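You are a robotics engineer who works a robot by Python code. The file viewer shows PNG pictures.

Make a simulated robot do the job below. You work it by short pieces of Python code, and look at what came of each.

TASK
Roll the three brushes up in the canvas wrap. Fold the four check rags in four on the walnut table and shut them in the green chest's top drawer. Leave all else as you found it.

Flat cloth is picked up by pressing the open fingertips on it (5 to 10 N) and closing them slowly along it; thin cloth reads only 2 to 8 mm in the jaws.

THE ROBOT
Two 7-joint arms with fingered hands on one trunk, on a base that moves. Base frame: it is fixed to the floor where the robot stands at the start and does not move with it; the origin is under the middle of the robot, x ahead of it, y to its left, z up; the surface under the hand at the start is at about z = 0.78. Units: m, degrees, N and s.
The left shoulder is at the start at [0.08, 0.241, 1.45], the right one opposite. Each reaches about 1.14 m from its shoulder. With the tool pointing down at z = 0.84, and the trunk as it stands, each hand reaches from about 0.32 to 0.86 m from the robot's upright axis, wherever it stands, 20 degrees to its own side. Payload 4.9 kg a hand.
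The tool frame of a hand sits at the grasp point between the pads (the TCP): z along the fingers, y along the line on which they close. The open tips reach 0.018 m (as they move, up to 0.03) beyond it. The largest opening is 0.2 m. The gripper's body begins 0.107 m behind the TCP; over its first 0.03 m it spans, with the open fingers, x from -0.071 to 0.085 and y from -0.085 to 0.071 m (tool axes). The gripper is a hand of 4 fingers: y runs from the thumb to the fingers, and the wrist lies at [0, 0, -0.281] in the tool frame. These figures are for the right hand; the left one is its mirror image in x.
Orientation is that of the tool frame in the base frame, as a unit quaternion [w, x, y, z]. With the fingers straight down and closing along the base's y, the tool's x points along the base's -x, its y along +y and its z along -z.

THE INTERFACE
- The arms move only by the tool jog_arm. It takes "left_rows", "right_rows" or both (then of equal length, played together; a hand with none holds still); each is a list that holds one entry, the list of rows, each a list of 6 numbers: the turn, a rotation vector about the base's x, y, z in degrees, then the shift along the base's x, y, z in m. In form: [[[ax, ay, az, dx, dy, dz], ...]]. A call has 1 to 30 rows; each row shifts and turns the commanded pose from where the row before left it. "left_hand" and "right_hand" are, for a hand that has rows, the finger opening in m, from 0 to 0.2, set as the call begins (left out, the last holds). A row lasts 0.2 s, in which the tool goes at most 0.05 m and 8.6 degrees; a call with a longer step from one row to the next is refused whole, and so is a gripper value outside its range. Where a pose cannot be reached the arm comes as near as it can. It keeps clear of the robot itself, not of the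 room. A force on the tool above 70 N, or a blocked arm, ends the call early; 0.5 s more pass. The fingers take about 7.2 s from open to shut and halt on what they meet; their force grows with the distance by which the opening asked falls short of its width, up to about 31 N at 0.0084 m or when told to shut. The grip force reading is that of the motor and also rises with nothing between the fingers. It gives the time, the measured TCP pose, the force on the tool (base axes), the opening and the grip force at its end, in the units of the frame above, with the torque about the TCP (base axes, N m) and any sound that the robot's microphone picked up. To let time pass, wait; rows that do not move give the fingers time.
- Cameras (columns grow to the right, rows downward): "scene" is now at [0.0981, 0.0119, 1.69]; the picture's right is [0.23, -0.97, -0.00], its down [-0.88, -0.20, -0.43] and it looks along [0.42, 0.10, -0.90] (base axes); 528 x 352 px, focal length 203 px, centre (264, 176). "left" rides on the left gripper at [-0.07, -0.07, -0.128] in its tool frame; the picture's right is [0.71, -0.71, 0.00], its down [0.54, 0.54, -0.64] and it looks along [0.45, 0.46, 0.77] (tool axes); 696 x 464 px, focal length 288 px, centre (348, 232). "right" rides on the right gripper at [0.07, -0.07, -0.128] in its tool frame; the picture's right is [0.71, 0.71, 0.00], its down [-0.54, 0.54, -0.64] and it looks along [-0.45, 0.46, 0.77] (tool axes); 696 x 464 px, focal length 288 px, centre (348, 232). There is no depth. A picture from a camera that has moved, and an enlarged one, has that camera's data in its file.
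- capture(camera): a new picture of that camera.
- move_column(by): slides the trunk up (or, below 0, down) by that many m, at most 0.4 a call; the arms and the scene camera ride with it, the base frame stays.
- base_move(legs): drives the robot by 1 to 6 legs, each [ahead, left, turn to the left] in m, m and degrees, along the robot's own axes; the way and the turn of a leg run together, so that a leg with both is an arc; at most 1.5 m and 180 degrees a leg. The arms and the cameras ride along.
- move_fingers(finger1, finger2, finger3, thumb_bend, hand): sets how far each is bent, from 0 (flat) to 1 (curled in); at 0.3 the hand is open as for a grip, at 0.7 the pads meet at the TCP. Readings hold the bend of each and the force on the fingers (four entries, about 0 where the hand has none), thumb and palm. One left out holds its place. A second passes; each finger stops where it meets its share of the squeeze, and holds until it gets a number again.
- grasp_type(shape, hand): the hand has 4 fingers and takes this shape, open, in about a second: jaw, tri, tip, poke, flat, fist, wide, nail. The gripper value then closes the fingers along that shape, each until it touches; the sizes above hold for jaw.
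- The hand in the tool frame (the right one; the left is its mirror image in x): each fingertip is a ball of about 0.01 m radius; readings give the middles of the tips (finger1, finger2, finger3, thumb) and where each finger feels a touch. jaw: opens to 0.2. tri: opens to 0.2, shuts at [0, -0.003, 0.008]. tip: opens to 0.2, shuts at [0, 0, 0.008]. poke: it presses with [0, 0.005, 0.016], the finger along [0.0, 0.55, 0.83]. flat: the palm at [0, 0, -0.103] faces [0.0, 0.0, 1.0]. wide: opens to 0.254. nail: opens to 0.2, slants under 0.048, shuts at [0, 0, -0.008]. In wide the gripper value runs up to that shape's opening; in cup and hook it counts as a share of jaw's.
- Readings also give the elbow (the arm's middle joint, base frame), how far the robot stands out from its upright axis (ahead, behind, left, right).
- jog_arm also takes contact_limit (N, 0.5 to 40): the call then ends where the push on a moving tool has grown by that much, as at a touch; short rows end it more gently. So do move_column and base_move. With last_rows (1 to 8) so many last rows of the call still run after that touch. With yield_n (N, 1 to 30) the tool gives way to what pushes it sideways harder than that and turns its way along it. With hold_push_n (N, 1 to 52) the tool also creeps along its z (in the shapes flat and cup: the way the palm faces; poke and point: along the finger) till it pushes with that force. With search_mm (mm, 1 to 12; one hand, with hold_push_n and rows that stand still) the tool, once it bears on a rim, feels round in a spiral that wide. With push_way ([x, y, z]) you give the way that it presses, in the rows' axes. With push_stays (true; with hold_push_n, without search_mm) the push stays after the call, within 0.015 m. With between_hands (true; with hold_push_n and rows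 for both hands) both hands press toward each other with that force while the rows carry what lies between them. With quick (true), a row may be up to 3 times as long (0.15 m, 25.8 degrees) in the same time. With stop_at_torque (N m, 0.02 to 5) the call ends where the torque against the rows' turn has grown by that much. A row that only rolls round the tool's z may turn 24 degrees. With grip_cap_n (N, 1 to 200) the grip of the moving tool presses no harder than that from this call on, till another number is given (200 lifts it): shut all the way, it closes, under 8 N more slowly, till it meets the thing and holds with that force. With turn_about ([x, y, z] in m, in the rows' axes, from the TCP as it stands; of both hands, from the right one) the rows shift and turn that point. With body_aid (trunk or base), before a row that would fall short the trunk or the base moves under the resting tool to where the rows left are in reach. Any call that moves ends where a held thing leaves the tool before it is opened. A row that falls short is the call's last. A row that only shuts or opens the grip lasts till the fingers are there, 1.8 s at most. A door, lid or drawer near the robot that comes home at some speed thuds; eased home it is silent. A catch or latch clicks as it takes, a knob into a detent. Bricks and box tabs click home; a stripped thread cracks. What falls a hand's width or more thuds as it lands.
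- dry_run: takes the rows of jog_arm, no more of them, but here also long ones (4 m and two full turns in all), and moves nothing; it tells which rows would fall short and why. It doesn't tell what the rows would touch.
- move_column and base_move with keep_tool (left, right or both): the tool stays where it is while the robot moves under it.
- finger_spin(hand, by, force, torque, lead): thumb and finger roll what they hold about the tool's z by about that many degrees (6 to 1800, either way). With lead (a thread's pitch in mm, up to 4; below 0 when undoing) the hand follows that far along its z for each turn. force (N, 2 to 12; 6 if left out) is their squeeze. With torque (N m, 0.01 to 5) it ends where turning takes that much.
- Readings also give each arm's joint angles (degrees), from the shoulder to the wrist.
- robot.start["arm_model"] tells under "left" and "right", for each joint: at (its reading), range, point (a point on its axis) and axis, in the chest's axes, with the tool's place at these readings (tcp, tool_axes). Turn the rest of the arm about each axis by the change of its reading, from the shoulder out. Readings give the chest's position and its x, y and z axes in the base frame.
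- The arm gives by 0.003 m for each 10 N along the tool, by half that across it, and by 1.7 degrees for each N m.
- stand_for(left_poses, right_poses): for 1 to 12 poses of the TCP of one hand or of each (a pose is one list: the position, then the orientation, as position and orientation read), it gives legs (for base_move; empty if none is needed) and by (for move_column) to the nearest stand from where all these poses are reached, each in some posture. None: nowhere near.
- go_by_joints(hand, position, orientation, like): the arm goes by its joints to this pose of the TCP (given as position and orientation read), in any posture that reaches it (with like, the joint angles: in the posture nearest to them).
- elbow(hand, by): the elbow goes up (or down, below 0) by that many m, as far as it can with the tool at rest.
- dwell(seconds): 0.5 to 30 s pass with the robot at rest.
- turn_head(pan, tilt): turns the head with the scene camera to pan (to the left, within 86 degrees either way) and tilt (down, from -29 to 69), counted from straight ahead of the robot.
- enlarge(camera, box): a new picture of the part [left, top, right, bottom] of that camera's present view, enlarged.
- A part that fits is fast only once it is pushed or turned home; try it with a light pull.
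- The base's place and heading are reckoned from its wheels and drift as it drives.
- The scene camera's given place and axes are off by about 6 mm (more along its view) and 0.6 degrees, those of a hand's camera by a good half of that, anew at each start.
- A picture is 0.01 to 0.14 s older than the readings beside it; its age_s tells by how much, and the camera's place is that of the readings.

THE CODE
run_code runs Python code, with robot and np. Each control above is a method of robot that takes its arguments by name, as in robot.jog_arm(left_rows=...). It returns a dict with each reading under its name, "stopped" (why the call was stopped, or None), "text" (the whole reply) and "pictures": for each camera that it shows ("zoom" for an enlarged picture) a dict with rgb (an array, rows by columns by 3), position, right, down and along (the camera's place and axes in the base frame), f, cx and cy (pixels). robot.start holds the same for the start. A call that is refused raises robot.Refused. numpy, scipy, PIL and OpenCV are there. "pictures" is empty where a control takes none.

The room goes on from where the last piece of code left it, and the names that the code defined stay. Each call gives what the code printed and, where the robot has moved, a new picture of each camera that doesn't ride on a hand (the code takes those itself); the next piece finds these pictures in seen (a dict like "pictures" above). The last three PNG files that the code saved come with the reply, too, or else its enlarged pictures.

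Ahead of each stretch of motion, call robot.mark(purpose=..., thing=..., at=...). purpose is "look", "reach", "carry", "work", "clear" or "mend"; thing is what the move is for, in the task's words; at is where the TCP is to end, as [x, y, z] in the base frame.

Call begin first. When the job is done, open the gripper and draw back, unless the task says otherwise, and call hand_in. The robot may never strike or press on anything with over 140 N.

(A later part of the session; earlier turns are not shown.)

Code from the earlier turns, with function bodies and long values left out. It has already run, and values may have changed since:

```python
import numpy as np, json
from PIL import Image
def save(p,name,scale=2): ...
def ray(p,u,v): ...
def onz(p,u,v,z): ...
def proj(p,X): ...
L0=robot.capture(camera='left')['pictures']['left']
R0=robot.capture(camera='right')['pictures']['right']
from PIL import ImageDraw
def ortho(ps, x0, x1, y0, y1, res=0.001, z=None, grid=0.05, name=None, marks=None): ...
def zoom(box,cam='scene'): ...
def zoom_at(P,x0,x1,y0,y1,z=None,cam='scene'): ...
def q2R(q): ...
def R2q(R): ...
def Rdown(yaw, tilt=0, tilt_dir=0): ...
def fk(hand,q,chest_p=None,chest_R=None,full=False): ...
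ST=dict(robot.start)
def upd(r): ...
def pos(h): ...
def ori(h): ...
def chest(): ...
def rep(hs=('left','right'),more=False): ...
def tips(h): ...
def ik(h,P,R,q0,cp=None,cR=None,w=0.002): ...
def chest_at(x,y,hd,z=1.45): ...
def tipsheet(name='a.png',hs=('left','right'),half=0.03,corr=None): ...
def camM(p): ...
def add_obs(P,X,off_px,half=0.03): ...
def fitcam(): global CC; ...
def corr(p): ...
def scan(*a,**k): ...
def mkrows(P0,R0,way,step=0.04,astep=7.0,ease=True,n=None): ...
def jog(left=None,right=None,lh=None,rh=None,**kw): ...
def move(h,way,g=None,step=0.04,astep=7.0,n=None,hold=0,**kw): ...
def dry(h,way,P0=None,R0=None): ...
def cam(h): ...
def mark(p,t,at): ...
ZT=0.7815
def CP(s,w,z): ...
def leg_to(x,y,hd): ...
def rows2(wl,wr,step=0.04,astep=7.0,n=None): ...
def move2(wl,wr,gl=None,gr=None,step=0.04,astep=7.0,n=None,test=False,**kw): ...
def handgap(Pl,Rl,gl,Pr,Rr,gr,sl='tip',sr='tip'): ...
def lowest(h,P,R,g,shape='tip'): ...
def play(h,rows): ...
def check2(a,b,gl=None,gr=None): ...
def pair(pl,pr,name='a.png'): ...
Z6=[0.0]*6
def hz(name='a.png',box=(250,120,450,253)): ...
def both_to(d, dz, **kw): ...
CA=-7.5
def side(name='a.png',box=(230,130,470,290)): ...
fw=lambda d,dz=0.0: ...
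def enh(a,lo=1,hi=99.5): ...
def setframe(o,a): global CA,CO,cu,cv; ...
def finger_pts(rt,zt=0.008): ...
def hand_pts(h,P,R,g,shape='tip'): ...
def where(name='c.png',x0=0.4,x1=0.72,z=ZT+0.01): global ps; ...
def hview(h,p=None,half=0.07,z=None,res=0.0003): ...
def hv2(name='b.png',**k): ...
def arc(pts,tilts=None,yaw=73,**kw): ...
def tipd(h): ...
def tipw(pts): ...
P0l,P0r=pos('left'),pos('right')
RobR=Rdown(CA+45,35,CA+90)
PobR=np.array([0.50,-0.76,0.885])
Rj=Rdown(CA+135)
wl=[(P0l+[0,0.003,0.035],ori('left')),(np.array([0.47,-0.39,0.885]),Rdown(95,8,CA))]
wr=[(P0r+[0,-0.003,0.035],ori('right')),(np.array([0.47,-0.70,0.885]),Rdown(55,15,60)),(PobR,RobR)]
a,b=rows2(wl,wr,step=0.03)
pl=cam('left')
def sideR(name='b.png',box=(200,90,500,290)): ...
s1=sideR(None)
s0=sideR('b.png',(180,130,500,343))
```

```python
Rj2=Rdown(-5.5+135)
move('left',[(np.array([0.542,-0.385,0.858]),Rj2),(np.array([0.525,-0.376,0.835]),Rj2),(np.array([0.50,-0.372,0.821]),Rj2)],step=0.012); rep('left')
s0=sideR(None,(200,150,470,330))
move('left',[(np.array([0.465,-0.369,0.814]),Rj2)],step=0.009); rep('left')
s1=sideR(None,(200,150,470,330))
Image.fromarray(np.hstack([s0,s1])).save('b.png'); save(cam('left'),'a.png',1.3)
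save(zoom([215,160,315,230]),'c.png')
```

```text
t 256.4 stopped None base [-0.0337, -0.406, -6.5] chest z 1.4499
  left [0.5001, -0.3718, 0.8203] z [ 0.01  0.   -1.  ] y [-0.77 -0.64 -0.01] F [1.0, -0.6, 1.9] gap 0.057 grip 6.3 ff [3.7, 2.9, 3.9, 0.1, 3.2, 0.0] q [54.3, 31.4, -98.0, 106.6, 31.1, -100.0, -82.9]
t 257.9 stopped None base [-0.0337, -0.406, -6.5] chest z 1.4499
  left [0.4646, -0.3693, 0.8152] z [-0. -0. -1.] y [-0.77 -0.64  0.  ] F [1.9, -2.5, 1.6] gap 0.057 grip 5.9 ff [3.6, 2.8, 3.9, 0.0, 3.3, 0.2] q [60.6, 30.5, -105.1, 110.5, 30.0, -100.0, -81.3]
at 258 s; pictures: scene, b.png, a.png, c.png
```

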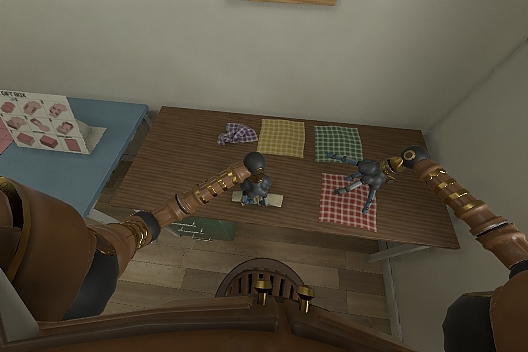

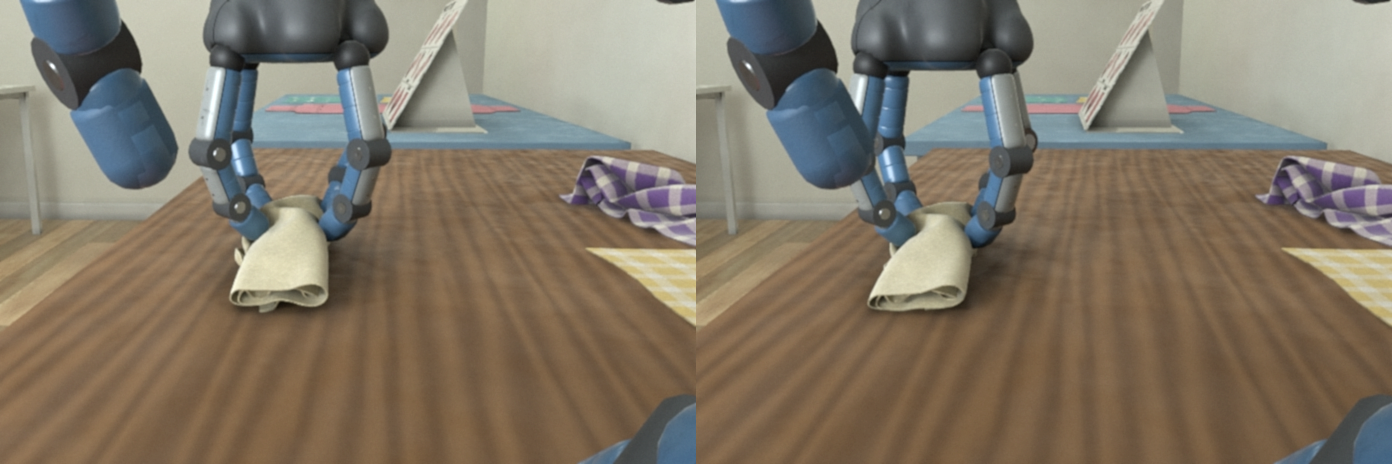

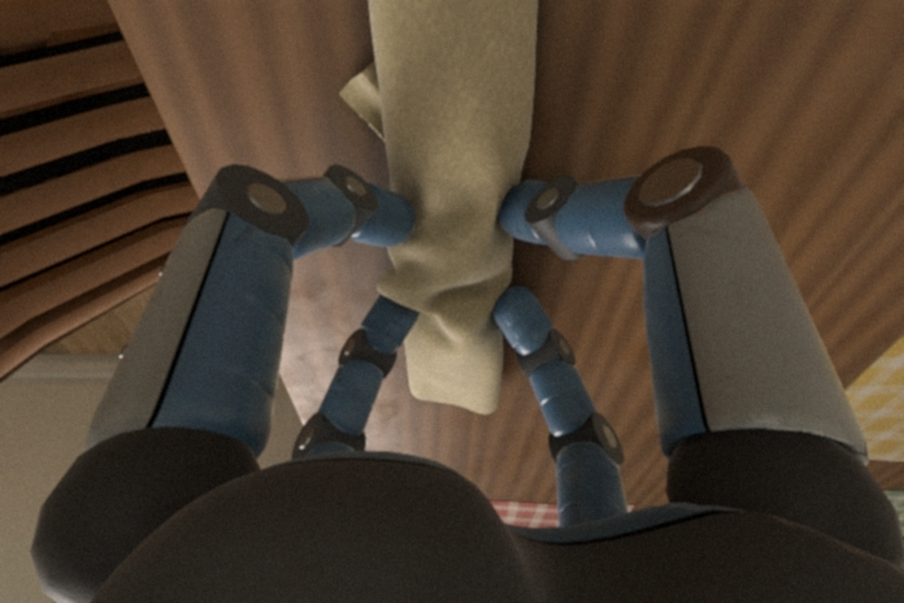

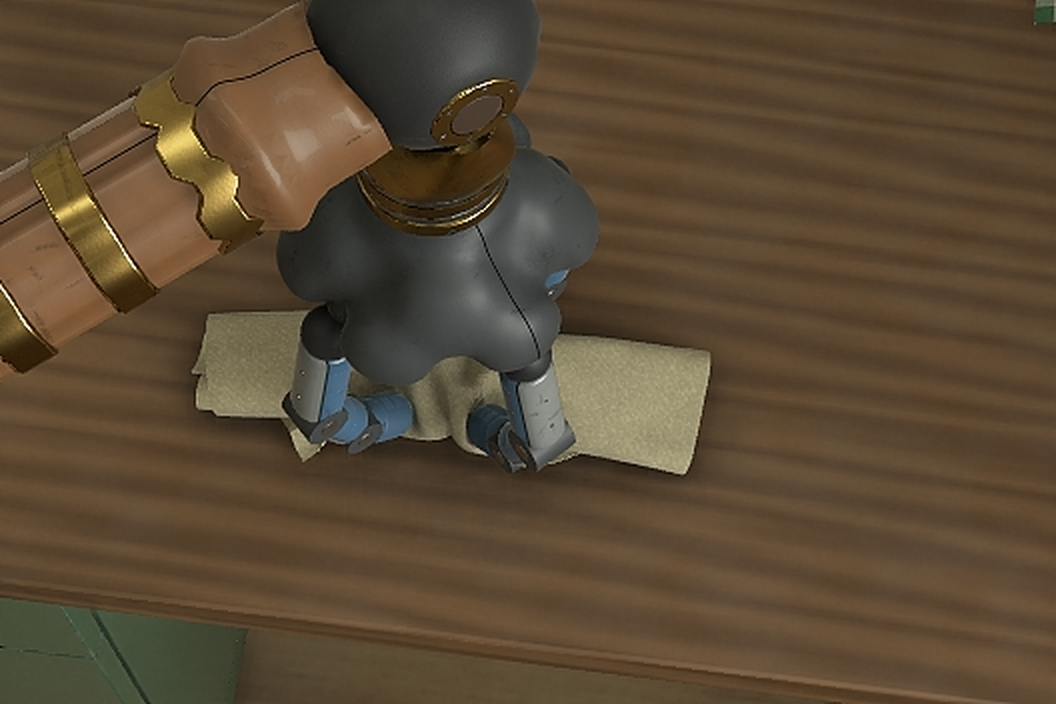

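```python
move('left',[(np.array([0.448,-0.367,0.8115]),Rj2),(np.array([0.445,-0.367,0.8075]),Rj2)],step=0.006); rep('left')
mark('clear','canvas wrap',[0.45,-0.33,0.90])
r=jog(left=[Z6]*7,lh=0.095); rep('left')
move('left',[(np.array([0.446,-0.367,0.85]),Rj2),(np.array([0.50,-0.30,0.90]),Rdown(110))],step=0.025); rep('left')
s1=sideR('b.png',(200,150,470,330)); save(cam('left'),'a.png',1.3)
ps=scan(0.36,0.56,-0.55,-0.2,0.2); _=ortho(ps,0.36,0.56,-0.55,-0.2,res=0.0003,z=ZT+0.015,name='c.png',grid=0.02)
```

```text
t 259.4 stopped None base [-0.0337, -0.406, -6.5] chest z 1.45
  left [0.4452, -0.3667, 0.8094] z [-0.  0. -1.] y [-0.77 -0.64 -0.  ] F [0.6, -1.8, 5.9] gap 0.057 grip 5.8 ff [2.8, 1.5, 4.7, 0.1, 3.9, 0.1] q [63.9, 30.3, -109.5, 112.2, 28.7, -99.8, -80.4]
t 262.1 stopped None base [-0.0337, -0.406, -6.5] chest z 1.4499
  left [0.4459, -0.3666, 0.8093] z [-0.  0. -1.] y [-0.77 -0.63 -0.  ] F [-0.3, -1.8, 1.1] gap 0.0949 grip 0.1 ff [0.0, 0.0, 0.0, 0.0, 0.0, 0.1] q [63.7, 30.3, -109.3, 112.1, 28.8, -99.9, -80.5]
t 264.1 stopped None base [-0.0337, -0.406, -6.5] chest z 1.4502
  left [0.499, -0.3, 0.8978] z [ 0.  0. -1.] y [-0.94 -0.34  0.  ] F [-0.3, -3.6, 0.5] gap 0.0949 grip 0.0 ff [0.1, 0.0, 0.0, 0.0, 0.0, 0.0] q [61.5, 44.6, -102.0, 117.7, 44.3, -101.6, -97.3]
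at 264 s; pictures: scene, b.png, a.png, c.png
```

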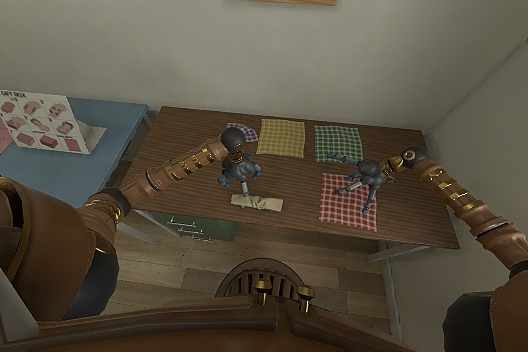

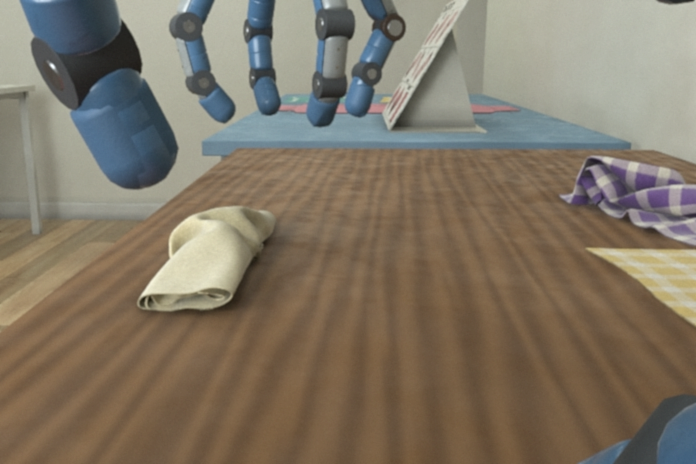

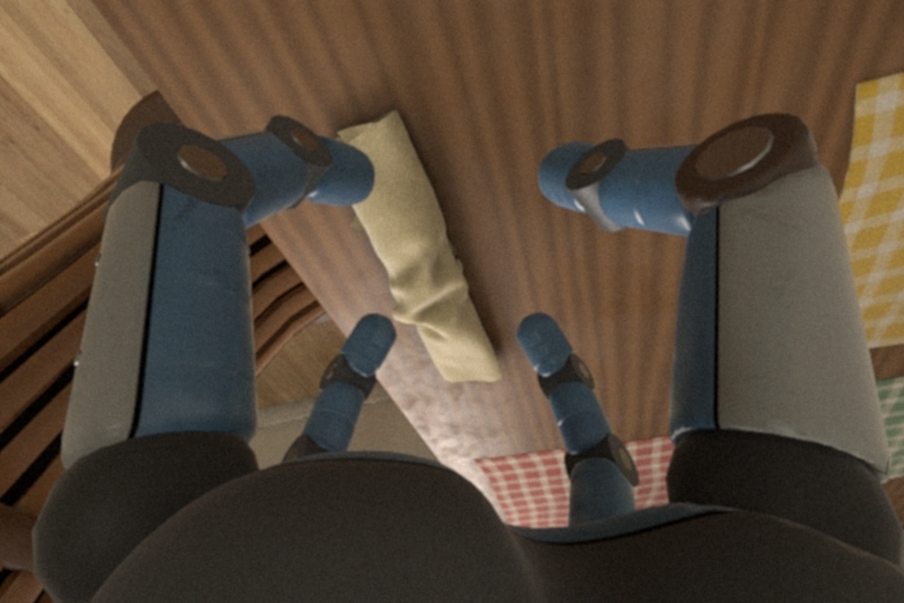

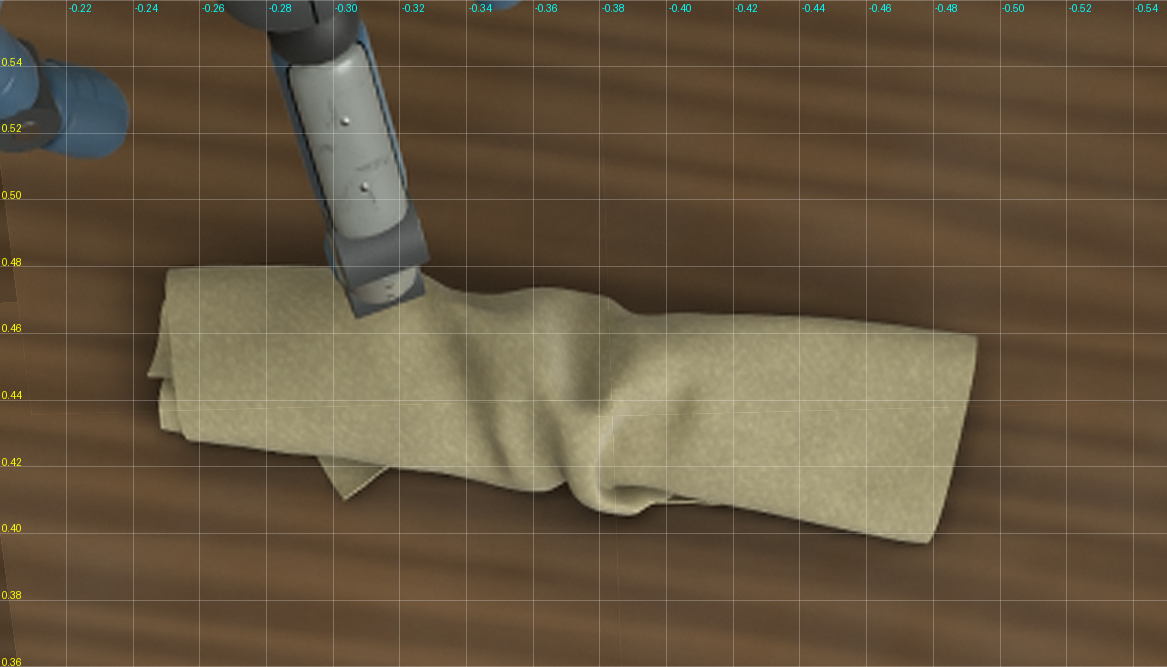

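```python
z=zoom([330,165,430,232],'right'); Image.fromarray(enh(z['rgb'][::-1,::-1])).save('a.png')
mark('look','check rags',pos('right'))
upd(robot.turn_head(pan=-30,tilt=58))
P=corr(cam('scene')); save(P,'b.png',2); Pw=P
ps=scan(0.25,1.05,-1.05,-0.3,0.27)
_=ortho(ps,0.25,1.1,-1.45,-0.25,res=0.001,z=ZT+0.001,name='c.png',grid=0.05)
```

```text
at 266 s; pictures: scene, a.png, b.png, c.png
```

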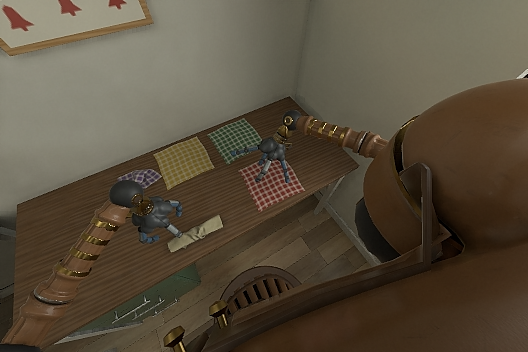

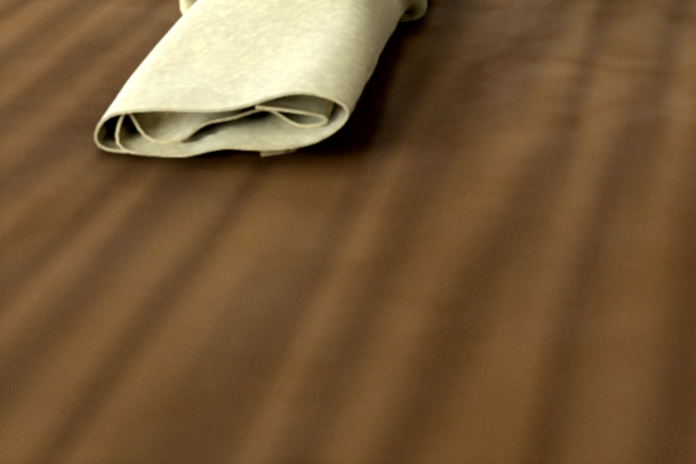

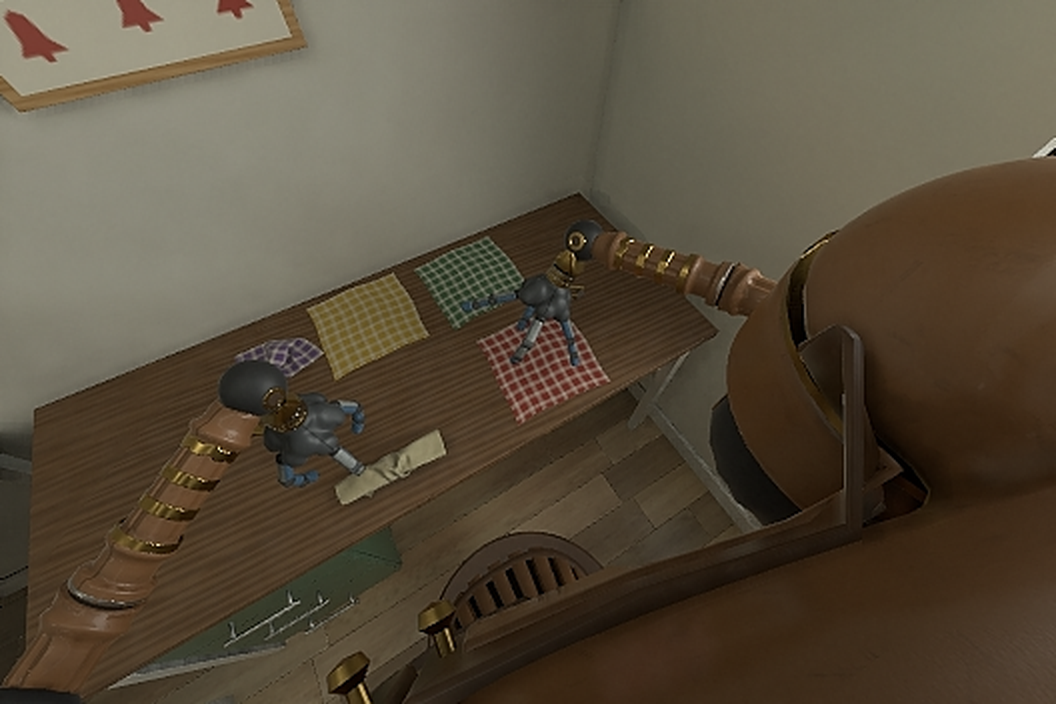

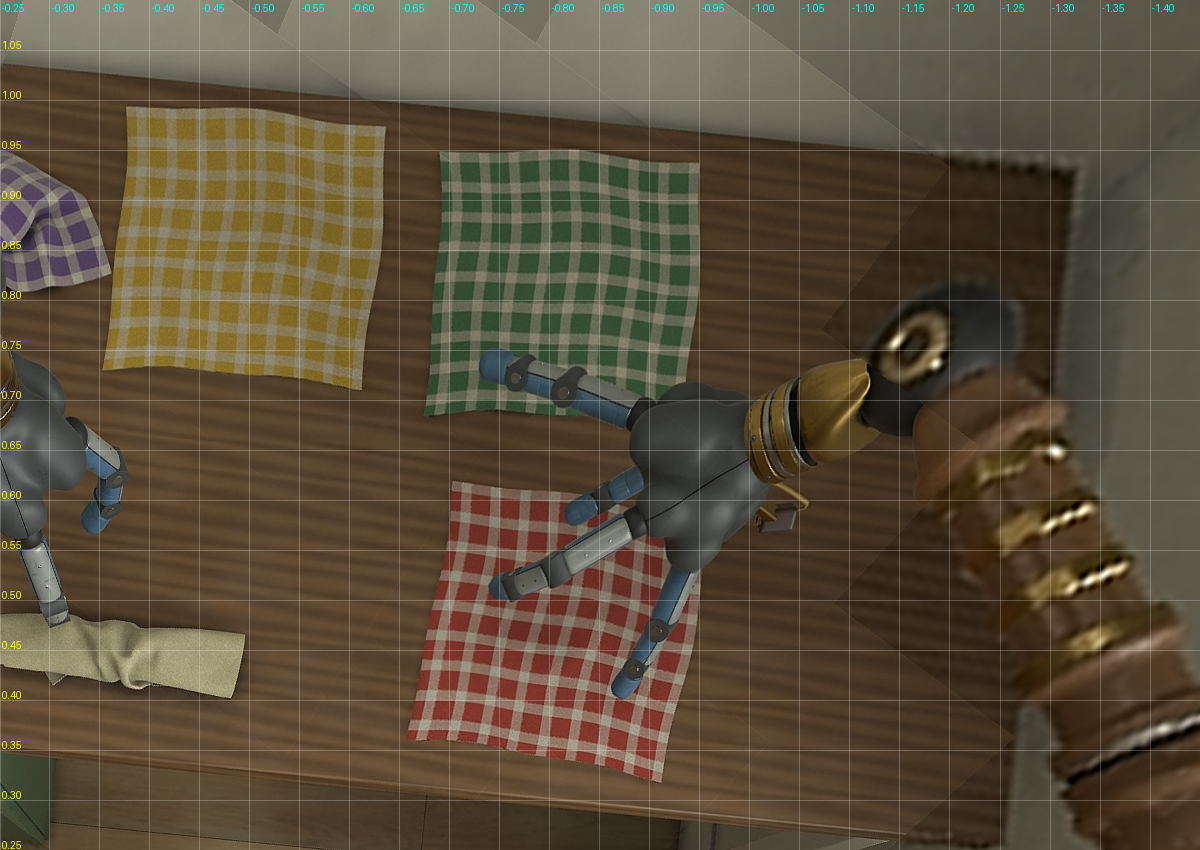

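```python
for uv in [(660,432),(700,480),(740,527),(632,428)]:
    print(uv,np.round(onz(Pw,uv[0]/2,uv[1]/2,0.0),3))
print('chest corner',np.round(onz(Pw,400/2,567/2,0.0),3))
print(ST['right_elbow'],ST['stands out'])
RED=np.array([[0.360,-0.657],[0.618,-0.703],[0.577,-0.957],[0.318,-0.911]])
GRN=np.array([[0.685,-0.676],[0.948,-0.691],[0.937,-0.950],[0.674,-0.934]])
YEL=np.array([[0.730,-0.354],[0.993,-0.378],[0.974,-0.636],[0.711,-0.612]])
def sweepq(h,P,R,cp,cR):
    out=[]
    for j2 in (25,40,55):
        q,e,er=ik(h,np.array(P),R,[45,j2,-100,95,j2,-85,-90],cp,cR)
        out.append((q.tolist(),round(e,3),np.round(fk(h,q,cp,cR,True)[0][3],2).tolist()))
    return out[1]
for b in [(0.0,-0.60,-20),(0.02,-0.62,-14)]:
    cp1,cR1=chest_at(*b); print(b)
    for n,Q in (('red',RED),('green',GRN)):
        c=Q.mean(0); u=(Q[1]+Q[2]-Q[0]-Q[3]); a=np.degrees(np.arctan2(u[1],u[0])); u/=np.linalg.norm(u); v=np.array([-u[1],u[0]])
        for h,s in (('left',1),('right',-1)):
            print(n,h,sweepq(h,[*(c+s*0.098*v),0.80],Rdown(a+75),cp1,cR1))
```

```text
(660, 432) [ 0.224 -1.304  0.   ]
(700, 480) [-0.019 -1.285  0.   ]
(740, 527) [-0.232 -1.272  0.   ]
(632, 428) [ 0.31  -1.219  0.   ]
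chest corner [ 0.428 -0.149  0.   ]
[0.096, -1.021, 1.201] [0.68, 0.3, 0.58, 0.69]
(0.0, -0.6, -20)
red left ([44.5, 49.0, -111.8, 106.1, 44.8, -85.1, -113.2], 0.0, [0.47, -0.3, 1.15])
red right ([51.9, 49.8, -111.0, 104.5, 46.0, -84.1, -112.2], 0.0, [0.13, -1.16, 1.15])
green left ([20.4, 57.8, -83.5, 47.9, 61.4, -73.5, -148.5], 0.0, [0.54, -0.44, 1.22])
green right ([-10.4, 63.5, -74.2, 11.2, 69.1, -64.1, -159.5], 0.019, [0.4, -0.88, 1.26])
(0.02, -0.62, -14)
red left ([39.7, 48.3, -111.8, 106.3, 44.3, -85.6, -114.1], 0.0, [0.46, -0.3, 1.14])
red right ([60.7, 51.7, -117.9, 111.0, 44.6, -83.1, -105.8], 0.0, [0.16, -1.19, 1.16])
green left ([14.9, 57.8, -83.7, 48.1, 61.4, -73.5, -148.8], 0.0, [0.54, -0.44, 1.22])
green right ([4.1, 60.3, -78.0, 29.4, 64.9, -70.1, -149.0], 0.0, [0.42, -0.96, 1.24])
at 266 s; pictures: none, as the robot has not moved
```

```python
def rect(Q):
    c=Q.mean(0); u=(Q[1]+Q[2]-Q[0]-Q[3]); v=(Q[0]+Q[1]-Q[2]-Q[3])
    a=(np.degrees(np.arctan2(u[1],u[0]))+np.degrees(np.arctan2(v[1],v[0]))-90)/2
    return c,a,np.linalg.norm(u)/2,np.linalg.norm(v)/2
for Q in (RED,GRN,YEL): print(rect(Q))
c,a,_,_=rect(RED); setframe(c,a)
mark('reach','red check rag',CP(0,0.098,0.80))
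upd(robot.grasp_type(shape='tip',hand='left'))
Rr=Rdown(a+75+1.5)
sh=np.array([0.114,-0.144,0])
wl=[(CP(0,0.13,0.885)-sh+[0.02,0.0,0],Rr)]; wr=[(CP(0,-0.098,0.875)-sh+[0.03,0.0,0],Rr)]
print(wl[0][0],wr[0][0])
wl=[(np.array([0.44,-0.47,0.89]),Rr)]; wr=[(np.array([0.42,-0.745,0.885]),Rr)]
a_,b_=rows2(wl,wr,step=0.03,n=14); print(check2(a_,b_,0.042,0.042).min())
jog(left=a_,right=b_,lh=0.042,rh=0.042,grip_cap_n=200); rep(); print(ST['stands out'])
r=upd(robot.base_move(legs=[leg_to(0.075,-0.55,-8)])); rep(); print(ST['stands out'],ST['right_elbow'])
upd(robot.turn_head(pan=-5,tilt=62))
ps=scan(0.28,1.03,-1.0,-0.3,0.26)
_=ortho(ps,0.25,1.05,-1.05,-0.25,res=0.0008,z=ZT+0.001,name='c.png',grid=0.05)
```

```text
(array([ 0.46825, -0.807  ]), np.float64(-9.684737286328186), np.float64(0.2625609453060374), np.float64(0.2573679272947584))
(array([ 0.811  , -0.81275]), np.float64(-2.904747131999258), np.float64(0.2634563531213472), np.float64(0.25873393669945965))
(array([ 0.852, -0.495]), np.float64(-4.7129622097564905), np.float64(0.26409278672466624), np.float64(0.2586986664055306))
[ 0.39611948 -0.53485272  0.885     ] [ 0.36776377 -0.75960334  0.875     ]
0.067
t 269.7 stopped None base [-0.0337, -0.406, -6.5] chest z 1.4494
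  left [0.4397, -0.4694, 0.8902] z [-0. -0. -1.] y [-0.92  0.39  0.  ] F [0.8, -1.0, 1.4] gap 0.0415 grip 0.1 ff [0.0, 0.1, 0.0, 0.1, 0.0, 0.1] q [34.9, 47.9, -101.0, 113.5, 47.3, -97.6, -116.8]
  right [0.4204, -0.7449, 0.8856] z [ 0.  0. -1.] y [-0.92  0.39 -0.  ] F [2.0, -2.6, -0.6] gap 0.0422 grip 0.0 ff [0.0, 0.0, 0.1, 0.0, 0.0, 0.1] q [69.9, 69.0, -118.5, 121.3, 56.6, -78.6, -103.2]
[0.59, 0.3, 0.47, 0.7]
t 271.8 stopped None base [0.0823, -0.5486, -7.9] chest z 1.4494
  left [0.5485, -0.6261, 0.8902] z [-0. -0. -1.] y [-0.91  0.41  0.  ] F [-0.2, -1.9, 0.7] gap 0.0425 grip 0.0 ff [0.0, 0.1, 0.1, 0.0, 0.1, 0.1] q [34.8, 47.8, -100.9, 113.5, 47.3, -97.6, -116.8]
  right [0.5223, -0.9006, 0.8852] z [-0. -0. -1.] y [-0.91  0.42  0.  ] F [-0.3, -0.3, -0.4] gap 0.0422 grip 0.0 ff [0.0, 0.0, 0.0, 0.1, 0.0, 0.1] q [69.8, 69.1, -118.5, 121.3, 56.5, -78.8, -103.0]
[0.59, 0.3, 0.47, 0.7] [0.245, -1.193, 1.271]
at 273 s; pictures: scene, c.png
```

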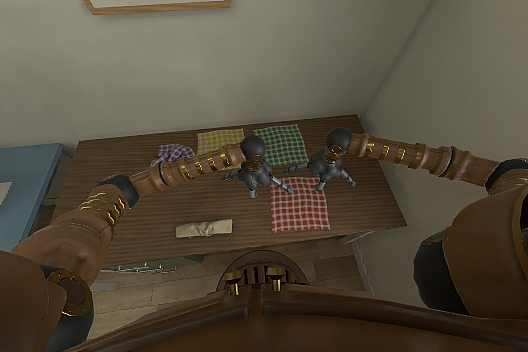

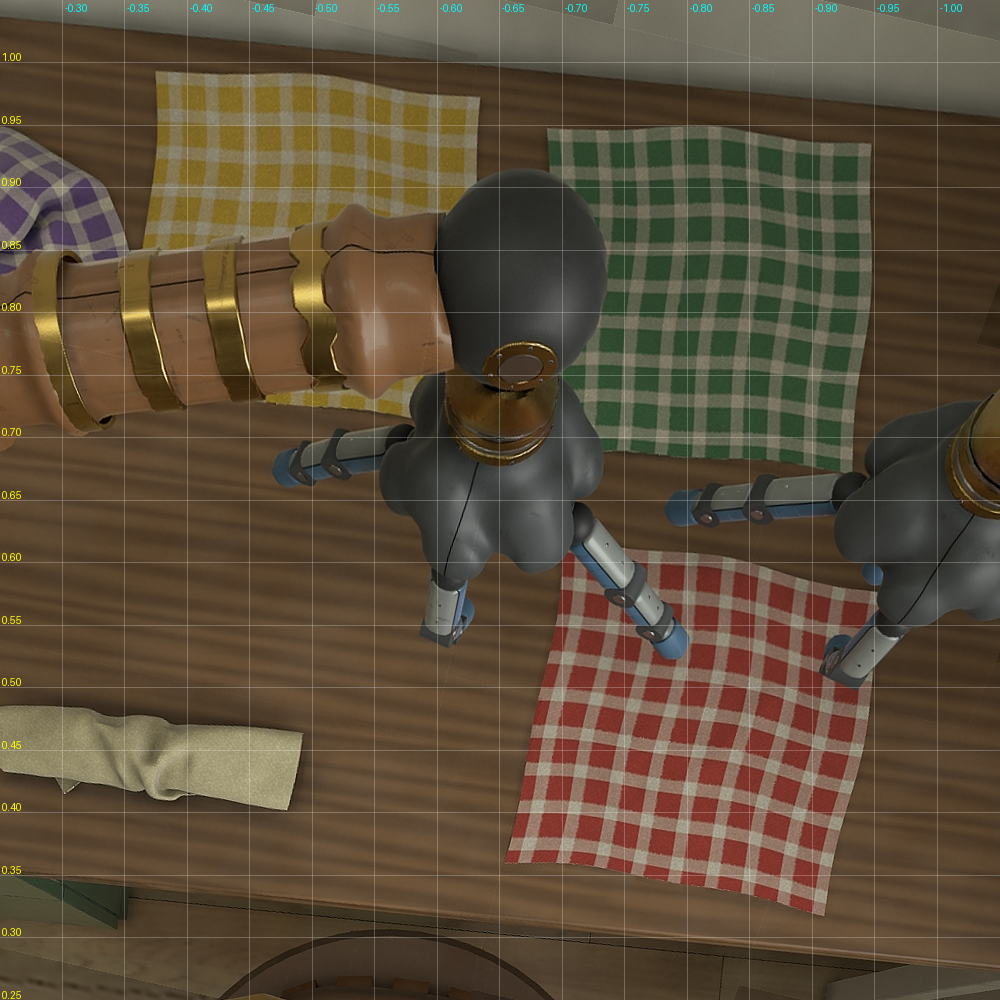

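```python
r=upd(robot.elbow(hand='right',by=-0.1)); print(ST['right_elbow'],ST['stands out']); rep('right')
def overlay(p,T,r=0.0105):
    im=Image.fromarray(p['rgb'].astype(np.uint8)).resize((1392,928),Image.LANCZOS); d=ImageDraw.Draw(im)
    for t in T:
        v=t-p['position']; D=np.linalg.norm(v); v/=D; e1=np.cross(v,[0.3,0.5,0.8]); e1/=np.linalg.norm(e1); e2=np.cross(v,e1)
        pts=[tuple(2*proj(p,t+r*(np.cos(a)*e1+np.sin(a)*e2))) for a in np.linspace(0,2*np.pi,40)]
        d.line(pts,fill=(255,0,255))
    return im
S=robot.start
ims=[]
for h,p in (('left',L0),('right',R0)):
    T=np.array(S[h+'_position'])+q2R(S[h+'_orientation']).apply(np.array(S[h+'_fingertips']))
    im=overlay(p,T); tl=[]
    for t in T:
        u=2*proj(p,t); tl.append(np.array(im.crop((int(u[0])-110,int(u[1])-110,int(u[0])+110,int(u[1])+110)).resize((330,330),Image.LANCZOS)))
    ims.append(np.hstack(tl))
Image.fromarray(np.vstack(ims)).save('a.png')
```

```text
[0.19, -1.152, 1.179] [0.59, 0.3, 0.47, 0.67]
t 274.4 stopped None base [0.0822, -0.5483, -7.9] chest z 1.4496
  right [0.5218, -0.9001, 0.8858] z [ 0.  0. -1.] y [-0.91  0.42  0.  ] F [0.6, -1.8, 0.2] gap 0.0422 grip 0.0 ff [0.1, 0.1, 0.0, 0.0, 0.0, 0.0] q [77.4, 54.8, -111.7, 121.2, 49.2, -92.2, -113.3]
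at 274 s; pictures: scene, a.png
```

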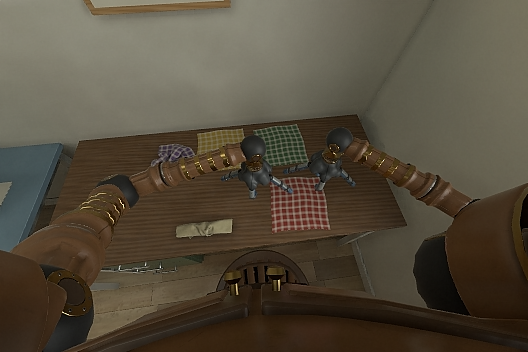

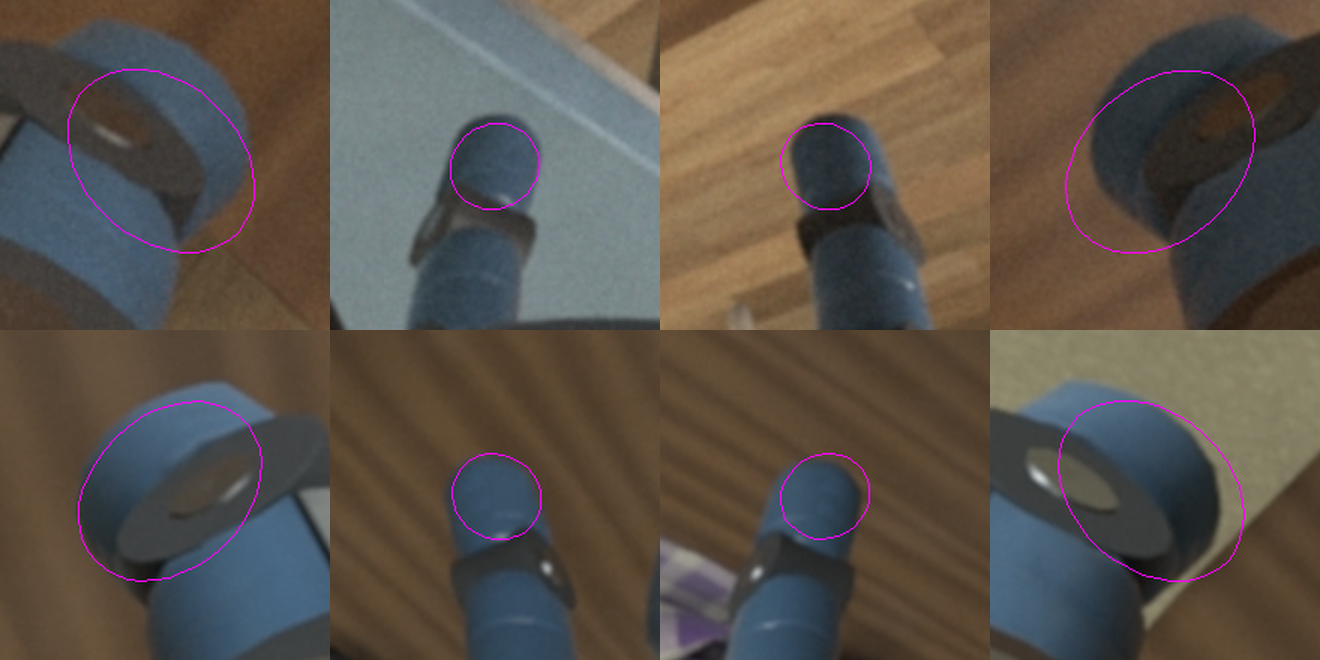

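```python
HC={'left':(2.2,-2.5),'right':(-2.5,2.0)}
def cam(h):
    p=robot.capture(camera=h)['pictures'][h]
    if h in HC: p=dict(p); p['cx']+=HC[h][0]; p['cy']+=HC[h][1]
    return p
Rr=Rdown(-9.7+76)
PL=np.array([0.494,-0.711,0.822]); PR=np.array([0.457,-0.906,0.822])
a_,b_=rows2([(PL+[0.005,0.01,0.015],Rr),(PL,Rr)],[(PR+[0.008,0,0.015],Rr),(PR,Rr)],step=0.025); print(check2(a_,b_))
jog(left=a_,right=b_); rep(); print(ST['right_elbow'],ST['stands out'])
hv2('a.png',half=0.1,res=0.0003)
```

```text
[0.064 0.057 0.047 0.038 0.029 0.023 0.021]
t 276.1 stopped None base [0.0822, -0.5483, -7.9] chest z 1.4498
  left [0.4943, -0.7112, 0.8213] z [-0.  0. -1.] y [-0.91  0.4   0.  ] F [-0.6, 0.3, 2.8] gap 0.0425 grip 0.0 ff [0.0, 0.0, 0.0, 0.0, 0.1, 0.0] q [21.0, 42.2, -100.0, 102.8, 41.3, -93.0, -111.0]
  right [0.457, -0.9056, 0.8215] z [ 0.  0. -1.] y [-0.92  0.4   0.  ] F [0.0, -1.1, 0.8] gap 0.0422 grip 0.1 ff [0.0, 0.0, 0.0, 0.0, 0.0, 0.0] q [86.3, 54.9, -125.1, 122.0, 42.0, -84.6, -114.7]
[0.13, -1.153, 1.173] [0.55, 0.3, 0.37, 0.68]
at 276 s; pictures: scene, a.png
```

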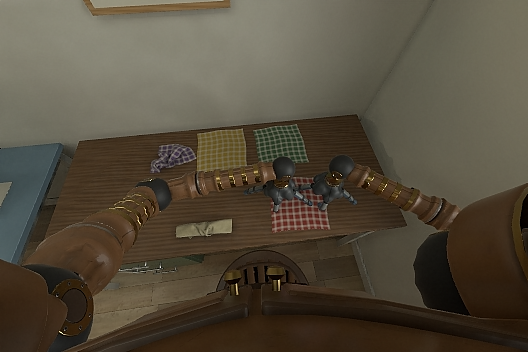

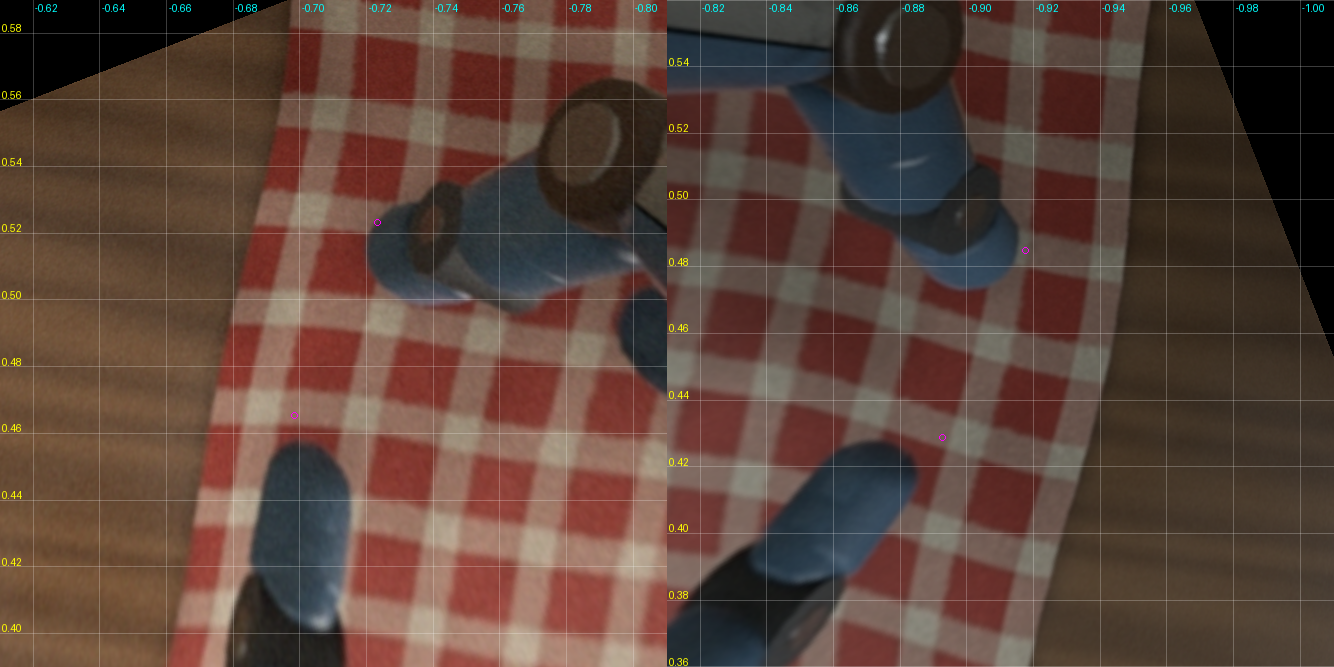

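```python
def pinch(tl=None,tr=None,F=6,n=9,zp=0.8025):
    H=[h for h,t in (('left',tl),('right',tr)) if t is not None]
    rows={h:mkrows(pos(h),ori(h),[(np.array([t[0],t[1],zp]),ori(h) if len(t)<3 else t[2])],n=4) for h,t in (('left',tl),('right',tr)) if t is not None}
    jog(**rows)
    jog(**{h:[Z6]*4 for h in H},hold_push_n=F)
    print('pressed',[(h,ST[h+'_position'][2],ST[h+'_contact_force'][2]) for h in H])
    jog(**{h:[Z6]*n for h in H},**{('lh' if h=='left' else 'rh'):0.0 for h in H},hold_push_n=F)
    print('shut',[(h,ST[h+'_position'][2],ST[h+'_contact_force'][2],tipd(h),ST[h+'_finger_force']) for h in H])
mark('work','red check rag',[0.56,-0.72,0.81])
pinch((0.4945,-0.711),(0.458,-0.9056))
hz('a.png',box=(180,60,520,290))
save(zoom([255,165,355,235]),'c.png')
```

```text
pressed [('left', 0.7996, 6.3), ('right', 0.8001, 3.2)]
shut [('left', 0.8009, 5.2, 0.015, 31.2), ('right', 0.8004, 5.4, 0.0203, 30.9)]
at 283 s; pictures: scene, a.png, c.png
```

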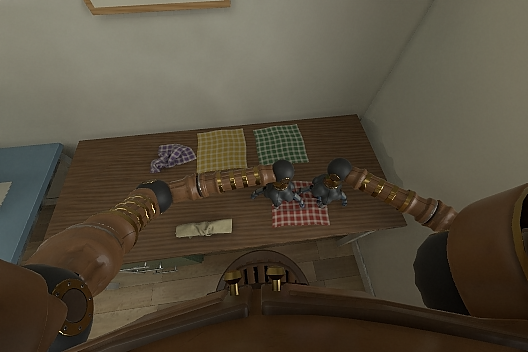

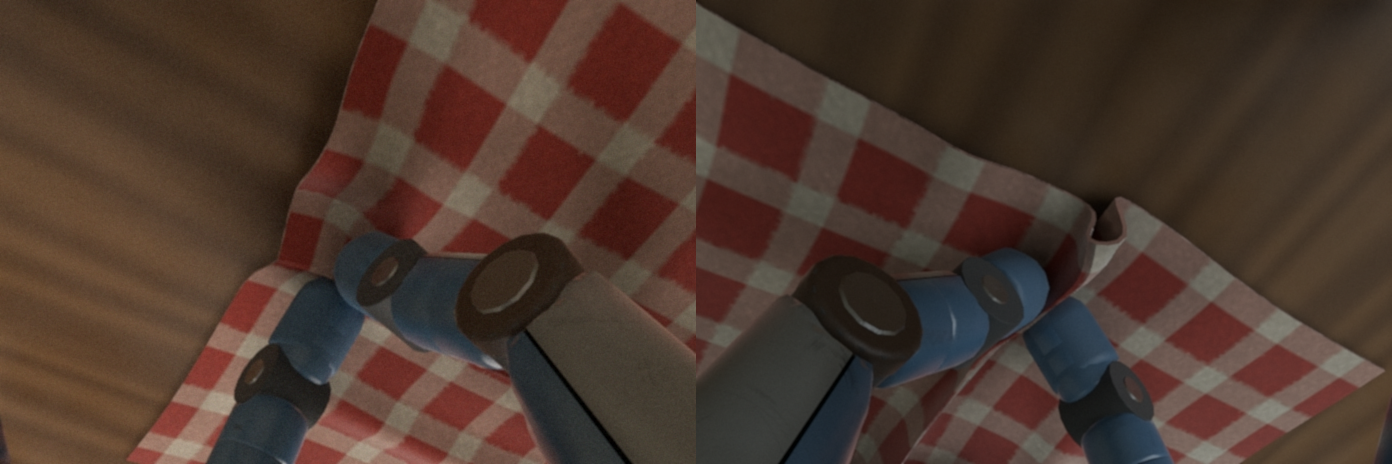

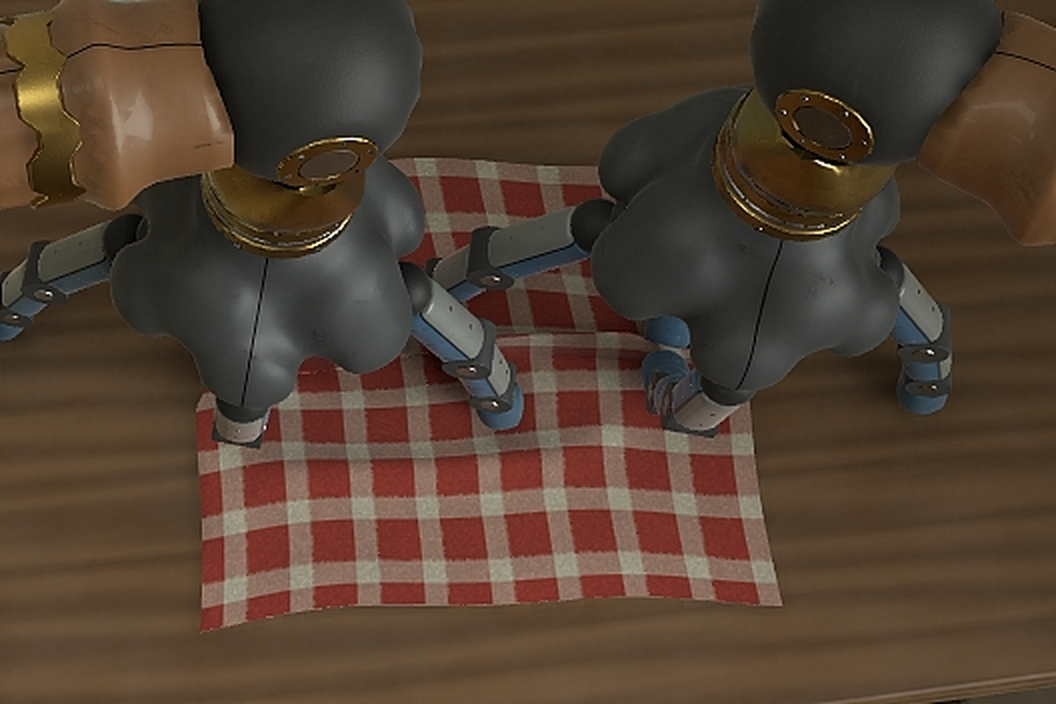

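```python
a=zoom([280,150,400,230],'left'); b=zoom([316,150,436,230],'right')
Image.fromarray(np.hstack([enh(a['rgb']),enh(b['rgb'])])).save('b.png'); rep(more=True)
up=[[0,0,0,0,0,0.005],[0,0,0,0,0,0.007],[0,0,0,0,0,0.008],Z6]
jog(left=up,right=up); rep(more=True); print(tipd('left'),tipd('right'))
hz('a.png',box=(180,60,520,290))
```

```text
t 282.5 stopped None base [0.0822, -0.5483, -7.9] chest z 1.4486
  left [0.4945, -0.7116, 0.8009] z [ 0.  0. -1.] y [-0.91  0.41  0.  ] F [-0.5, -1.1, 5.2] gap 0.0 grip 31.2 ff [0.1, 0.1, 0.0, 0.0, 0.1, 0.0] q [21.1, 41.5, -101.0, 100.7, 40.4, -90.8, -111.8]
    tips [[-0.1161, 0.0007, 0.0055], [0.0006, 0.0087, 0.0096], [0.1158, 0.0006, 0.0068], [-0.0002, -0.0063, 0.0091]] bend [0.26, 0.7, 0.26, 0.7] T [-0.1, -0.3, 0.3] elbow [0.48, -0.296, 1.108]
  right [0.4578, -0.9052, 0.8004] z [ 0.  0. -1.] y [-0.92  0.4   0.  ] F [0.4, -0.9, 5.4] gap 0.0 grip 30.9 ff [0.0, 0.1, 0.0, 0.0, 0.1, 0.0] q [86.3, 53.9, -126.3, 119.5, 40.9, -82.7, -115.5]
    tips [[0.1149, -0.0007, 0.0062], [0.0001, 0.0117, 0.0076], [-0.1161, -0.0004, 0.0061], [0.0005, -0.0086, 0.0079]] bend [0.26, 0.69, 0.26, 0.7] T [0.21, -0.09, -0.01] elbow [0.13, -1.148, 1.165]
t 283.8 stopped None base [0.0822, -0.5483, -7.9] chest z 1.4486
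  left [0.4945, -0.7109, 0.8187] z [-0.  0. -1.] y [-0.91  0.4   0.  ] F [1.4, -1.6, 1.0] gap 0.0 grip 31.3 ff [0.0, 0.0, 0.1, 0.0, 0.0, 0.0] q [21.2, 42.2, -100.2, 102.8, 41.3, -92.7, -111.0]
    tips [[-0.1161, 0.0007, 0.0055], [-0.0003, 0.0091, 0.0091], [0.1158, 0.0006, 0.0068], [-0.0002, -0.0063, 0.0091]] bend [0.26, 0.7, 0.26, 0.7] T [0.09, 0.29, 0.21] elbow [0.485, -0.294, 1.112]
  right [0.4578, -0.9059, 0.8179] z [ 0.  0. -1.] y [-0.92  0.4   0.  ] F [-1.1, -2.0, 1.1] gap 0.0 grip 31.6 ff [0.1, 0.0, 0.0, 0.1, 0.0, 0.0] q [86.2, 54.9, -125.2, 121.7, 42.0, -84.3, -114.7]
    tips [[0.1149, -0.0007, 0.0062], [0.0001, 0.0117, 0.0076], [-0.1161, -0.0004, 0.0061], [0.0005, -0.0086, 0.0079]] bend [0.26, 0.69, 0.26, 0.7] T [0.38, -0.14, 0.03] elbow [0.131, -1.153, 1.172]
0.0154 0.0203
at 284 s; pictures: scene, b.png, a.png
```

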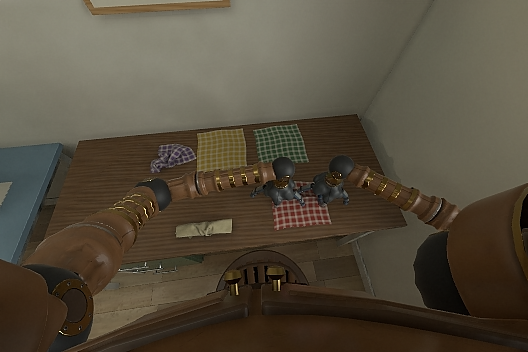

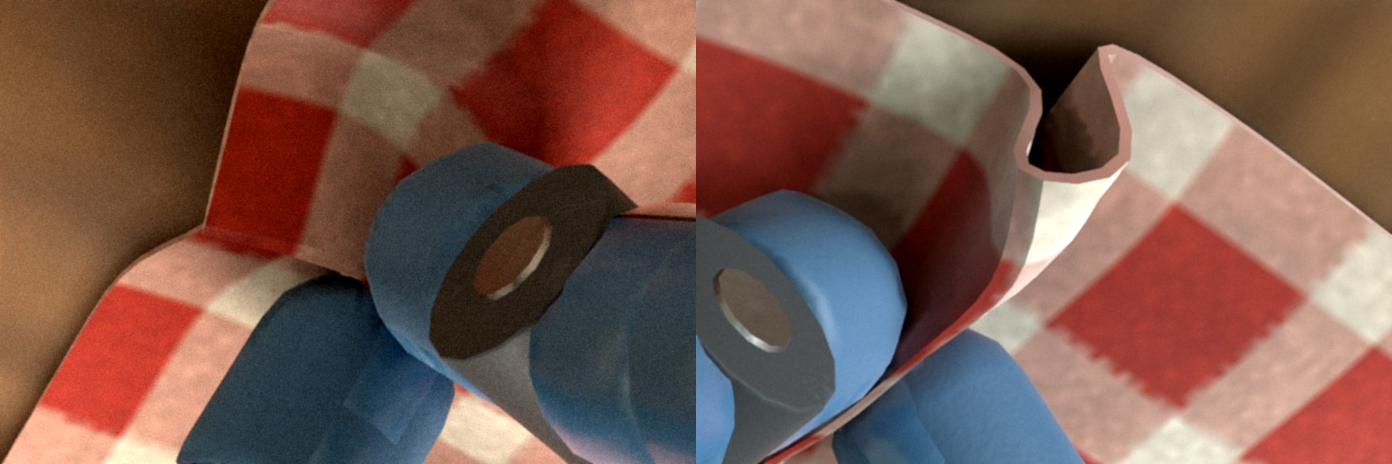

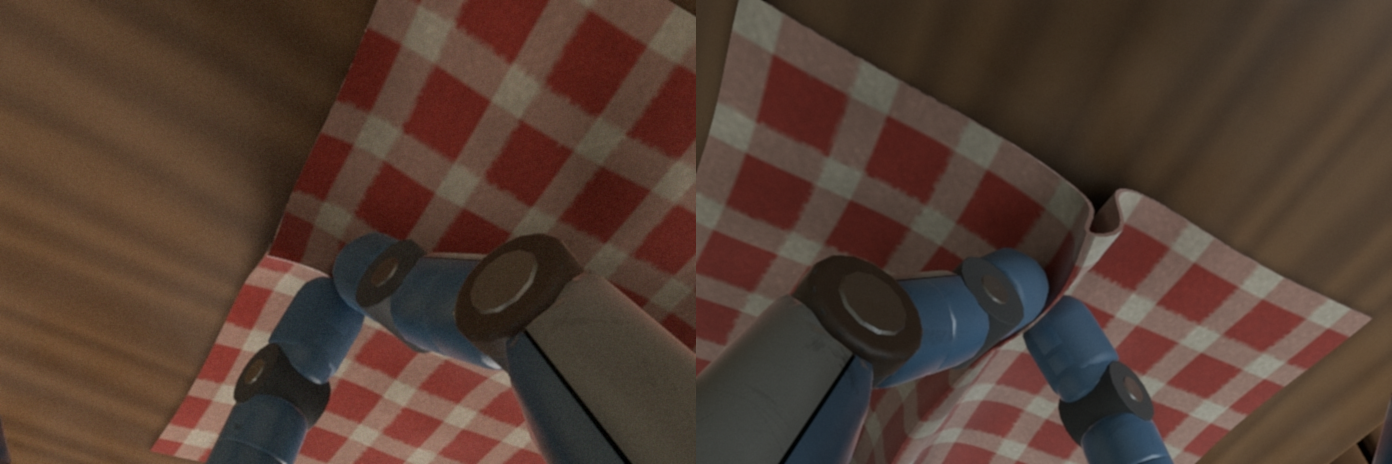

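```python
setframe([0.476,-0.808],-10.3)
G0l,G0r=pos('left'),pos('right'); YAW=66.3
arc([(-0.01,0.87),(-0.025,0.917)],yaw=YAW,step=0.025); rep(); print(ST['right_elbow'],ST['stands out'])
pl,pr=cam('left'),cam('right'); pair(pl,pr,'a.png')
save(zoom([250,160,370,240]),'c.png')
```

```text
t 286.4 stopped None base [0.0822, -0.5483, -7.9] chest z 1.4496
  left [0.4693, -0.707, 0.9169] z [ 0.  0. -1.] y [-0.91  0.4   0.  ] F [-0.9, -0.7, -2.3] gap 0.0 grip 30.9 ff [0.1, 0.1, 0.0, 0.0, 0.0, 0.1] q [19.5, 47.9, -97.3, 114.7, 48.4, -101.2, -102.2]
  right [0.4335, -0.9018, 0.9173] z [ 0. -0. -1.] y [-0.92  0.4  -0.  ] F [0.0, -0.8, -0.8] gap 0.0 grip 30.9 ff [0.0, 0.0, 0.1, 0.0, 0.0, 0.0] q [88.1, 58.9, -119.6, 134.8, 48.0, -93.6, -110.6]
[0.119, -1.174, 1.202] [0.52, 0.3, 0.38, 0.7]
at 287 s; pictures: scene, a.png, c.png
```

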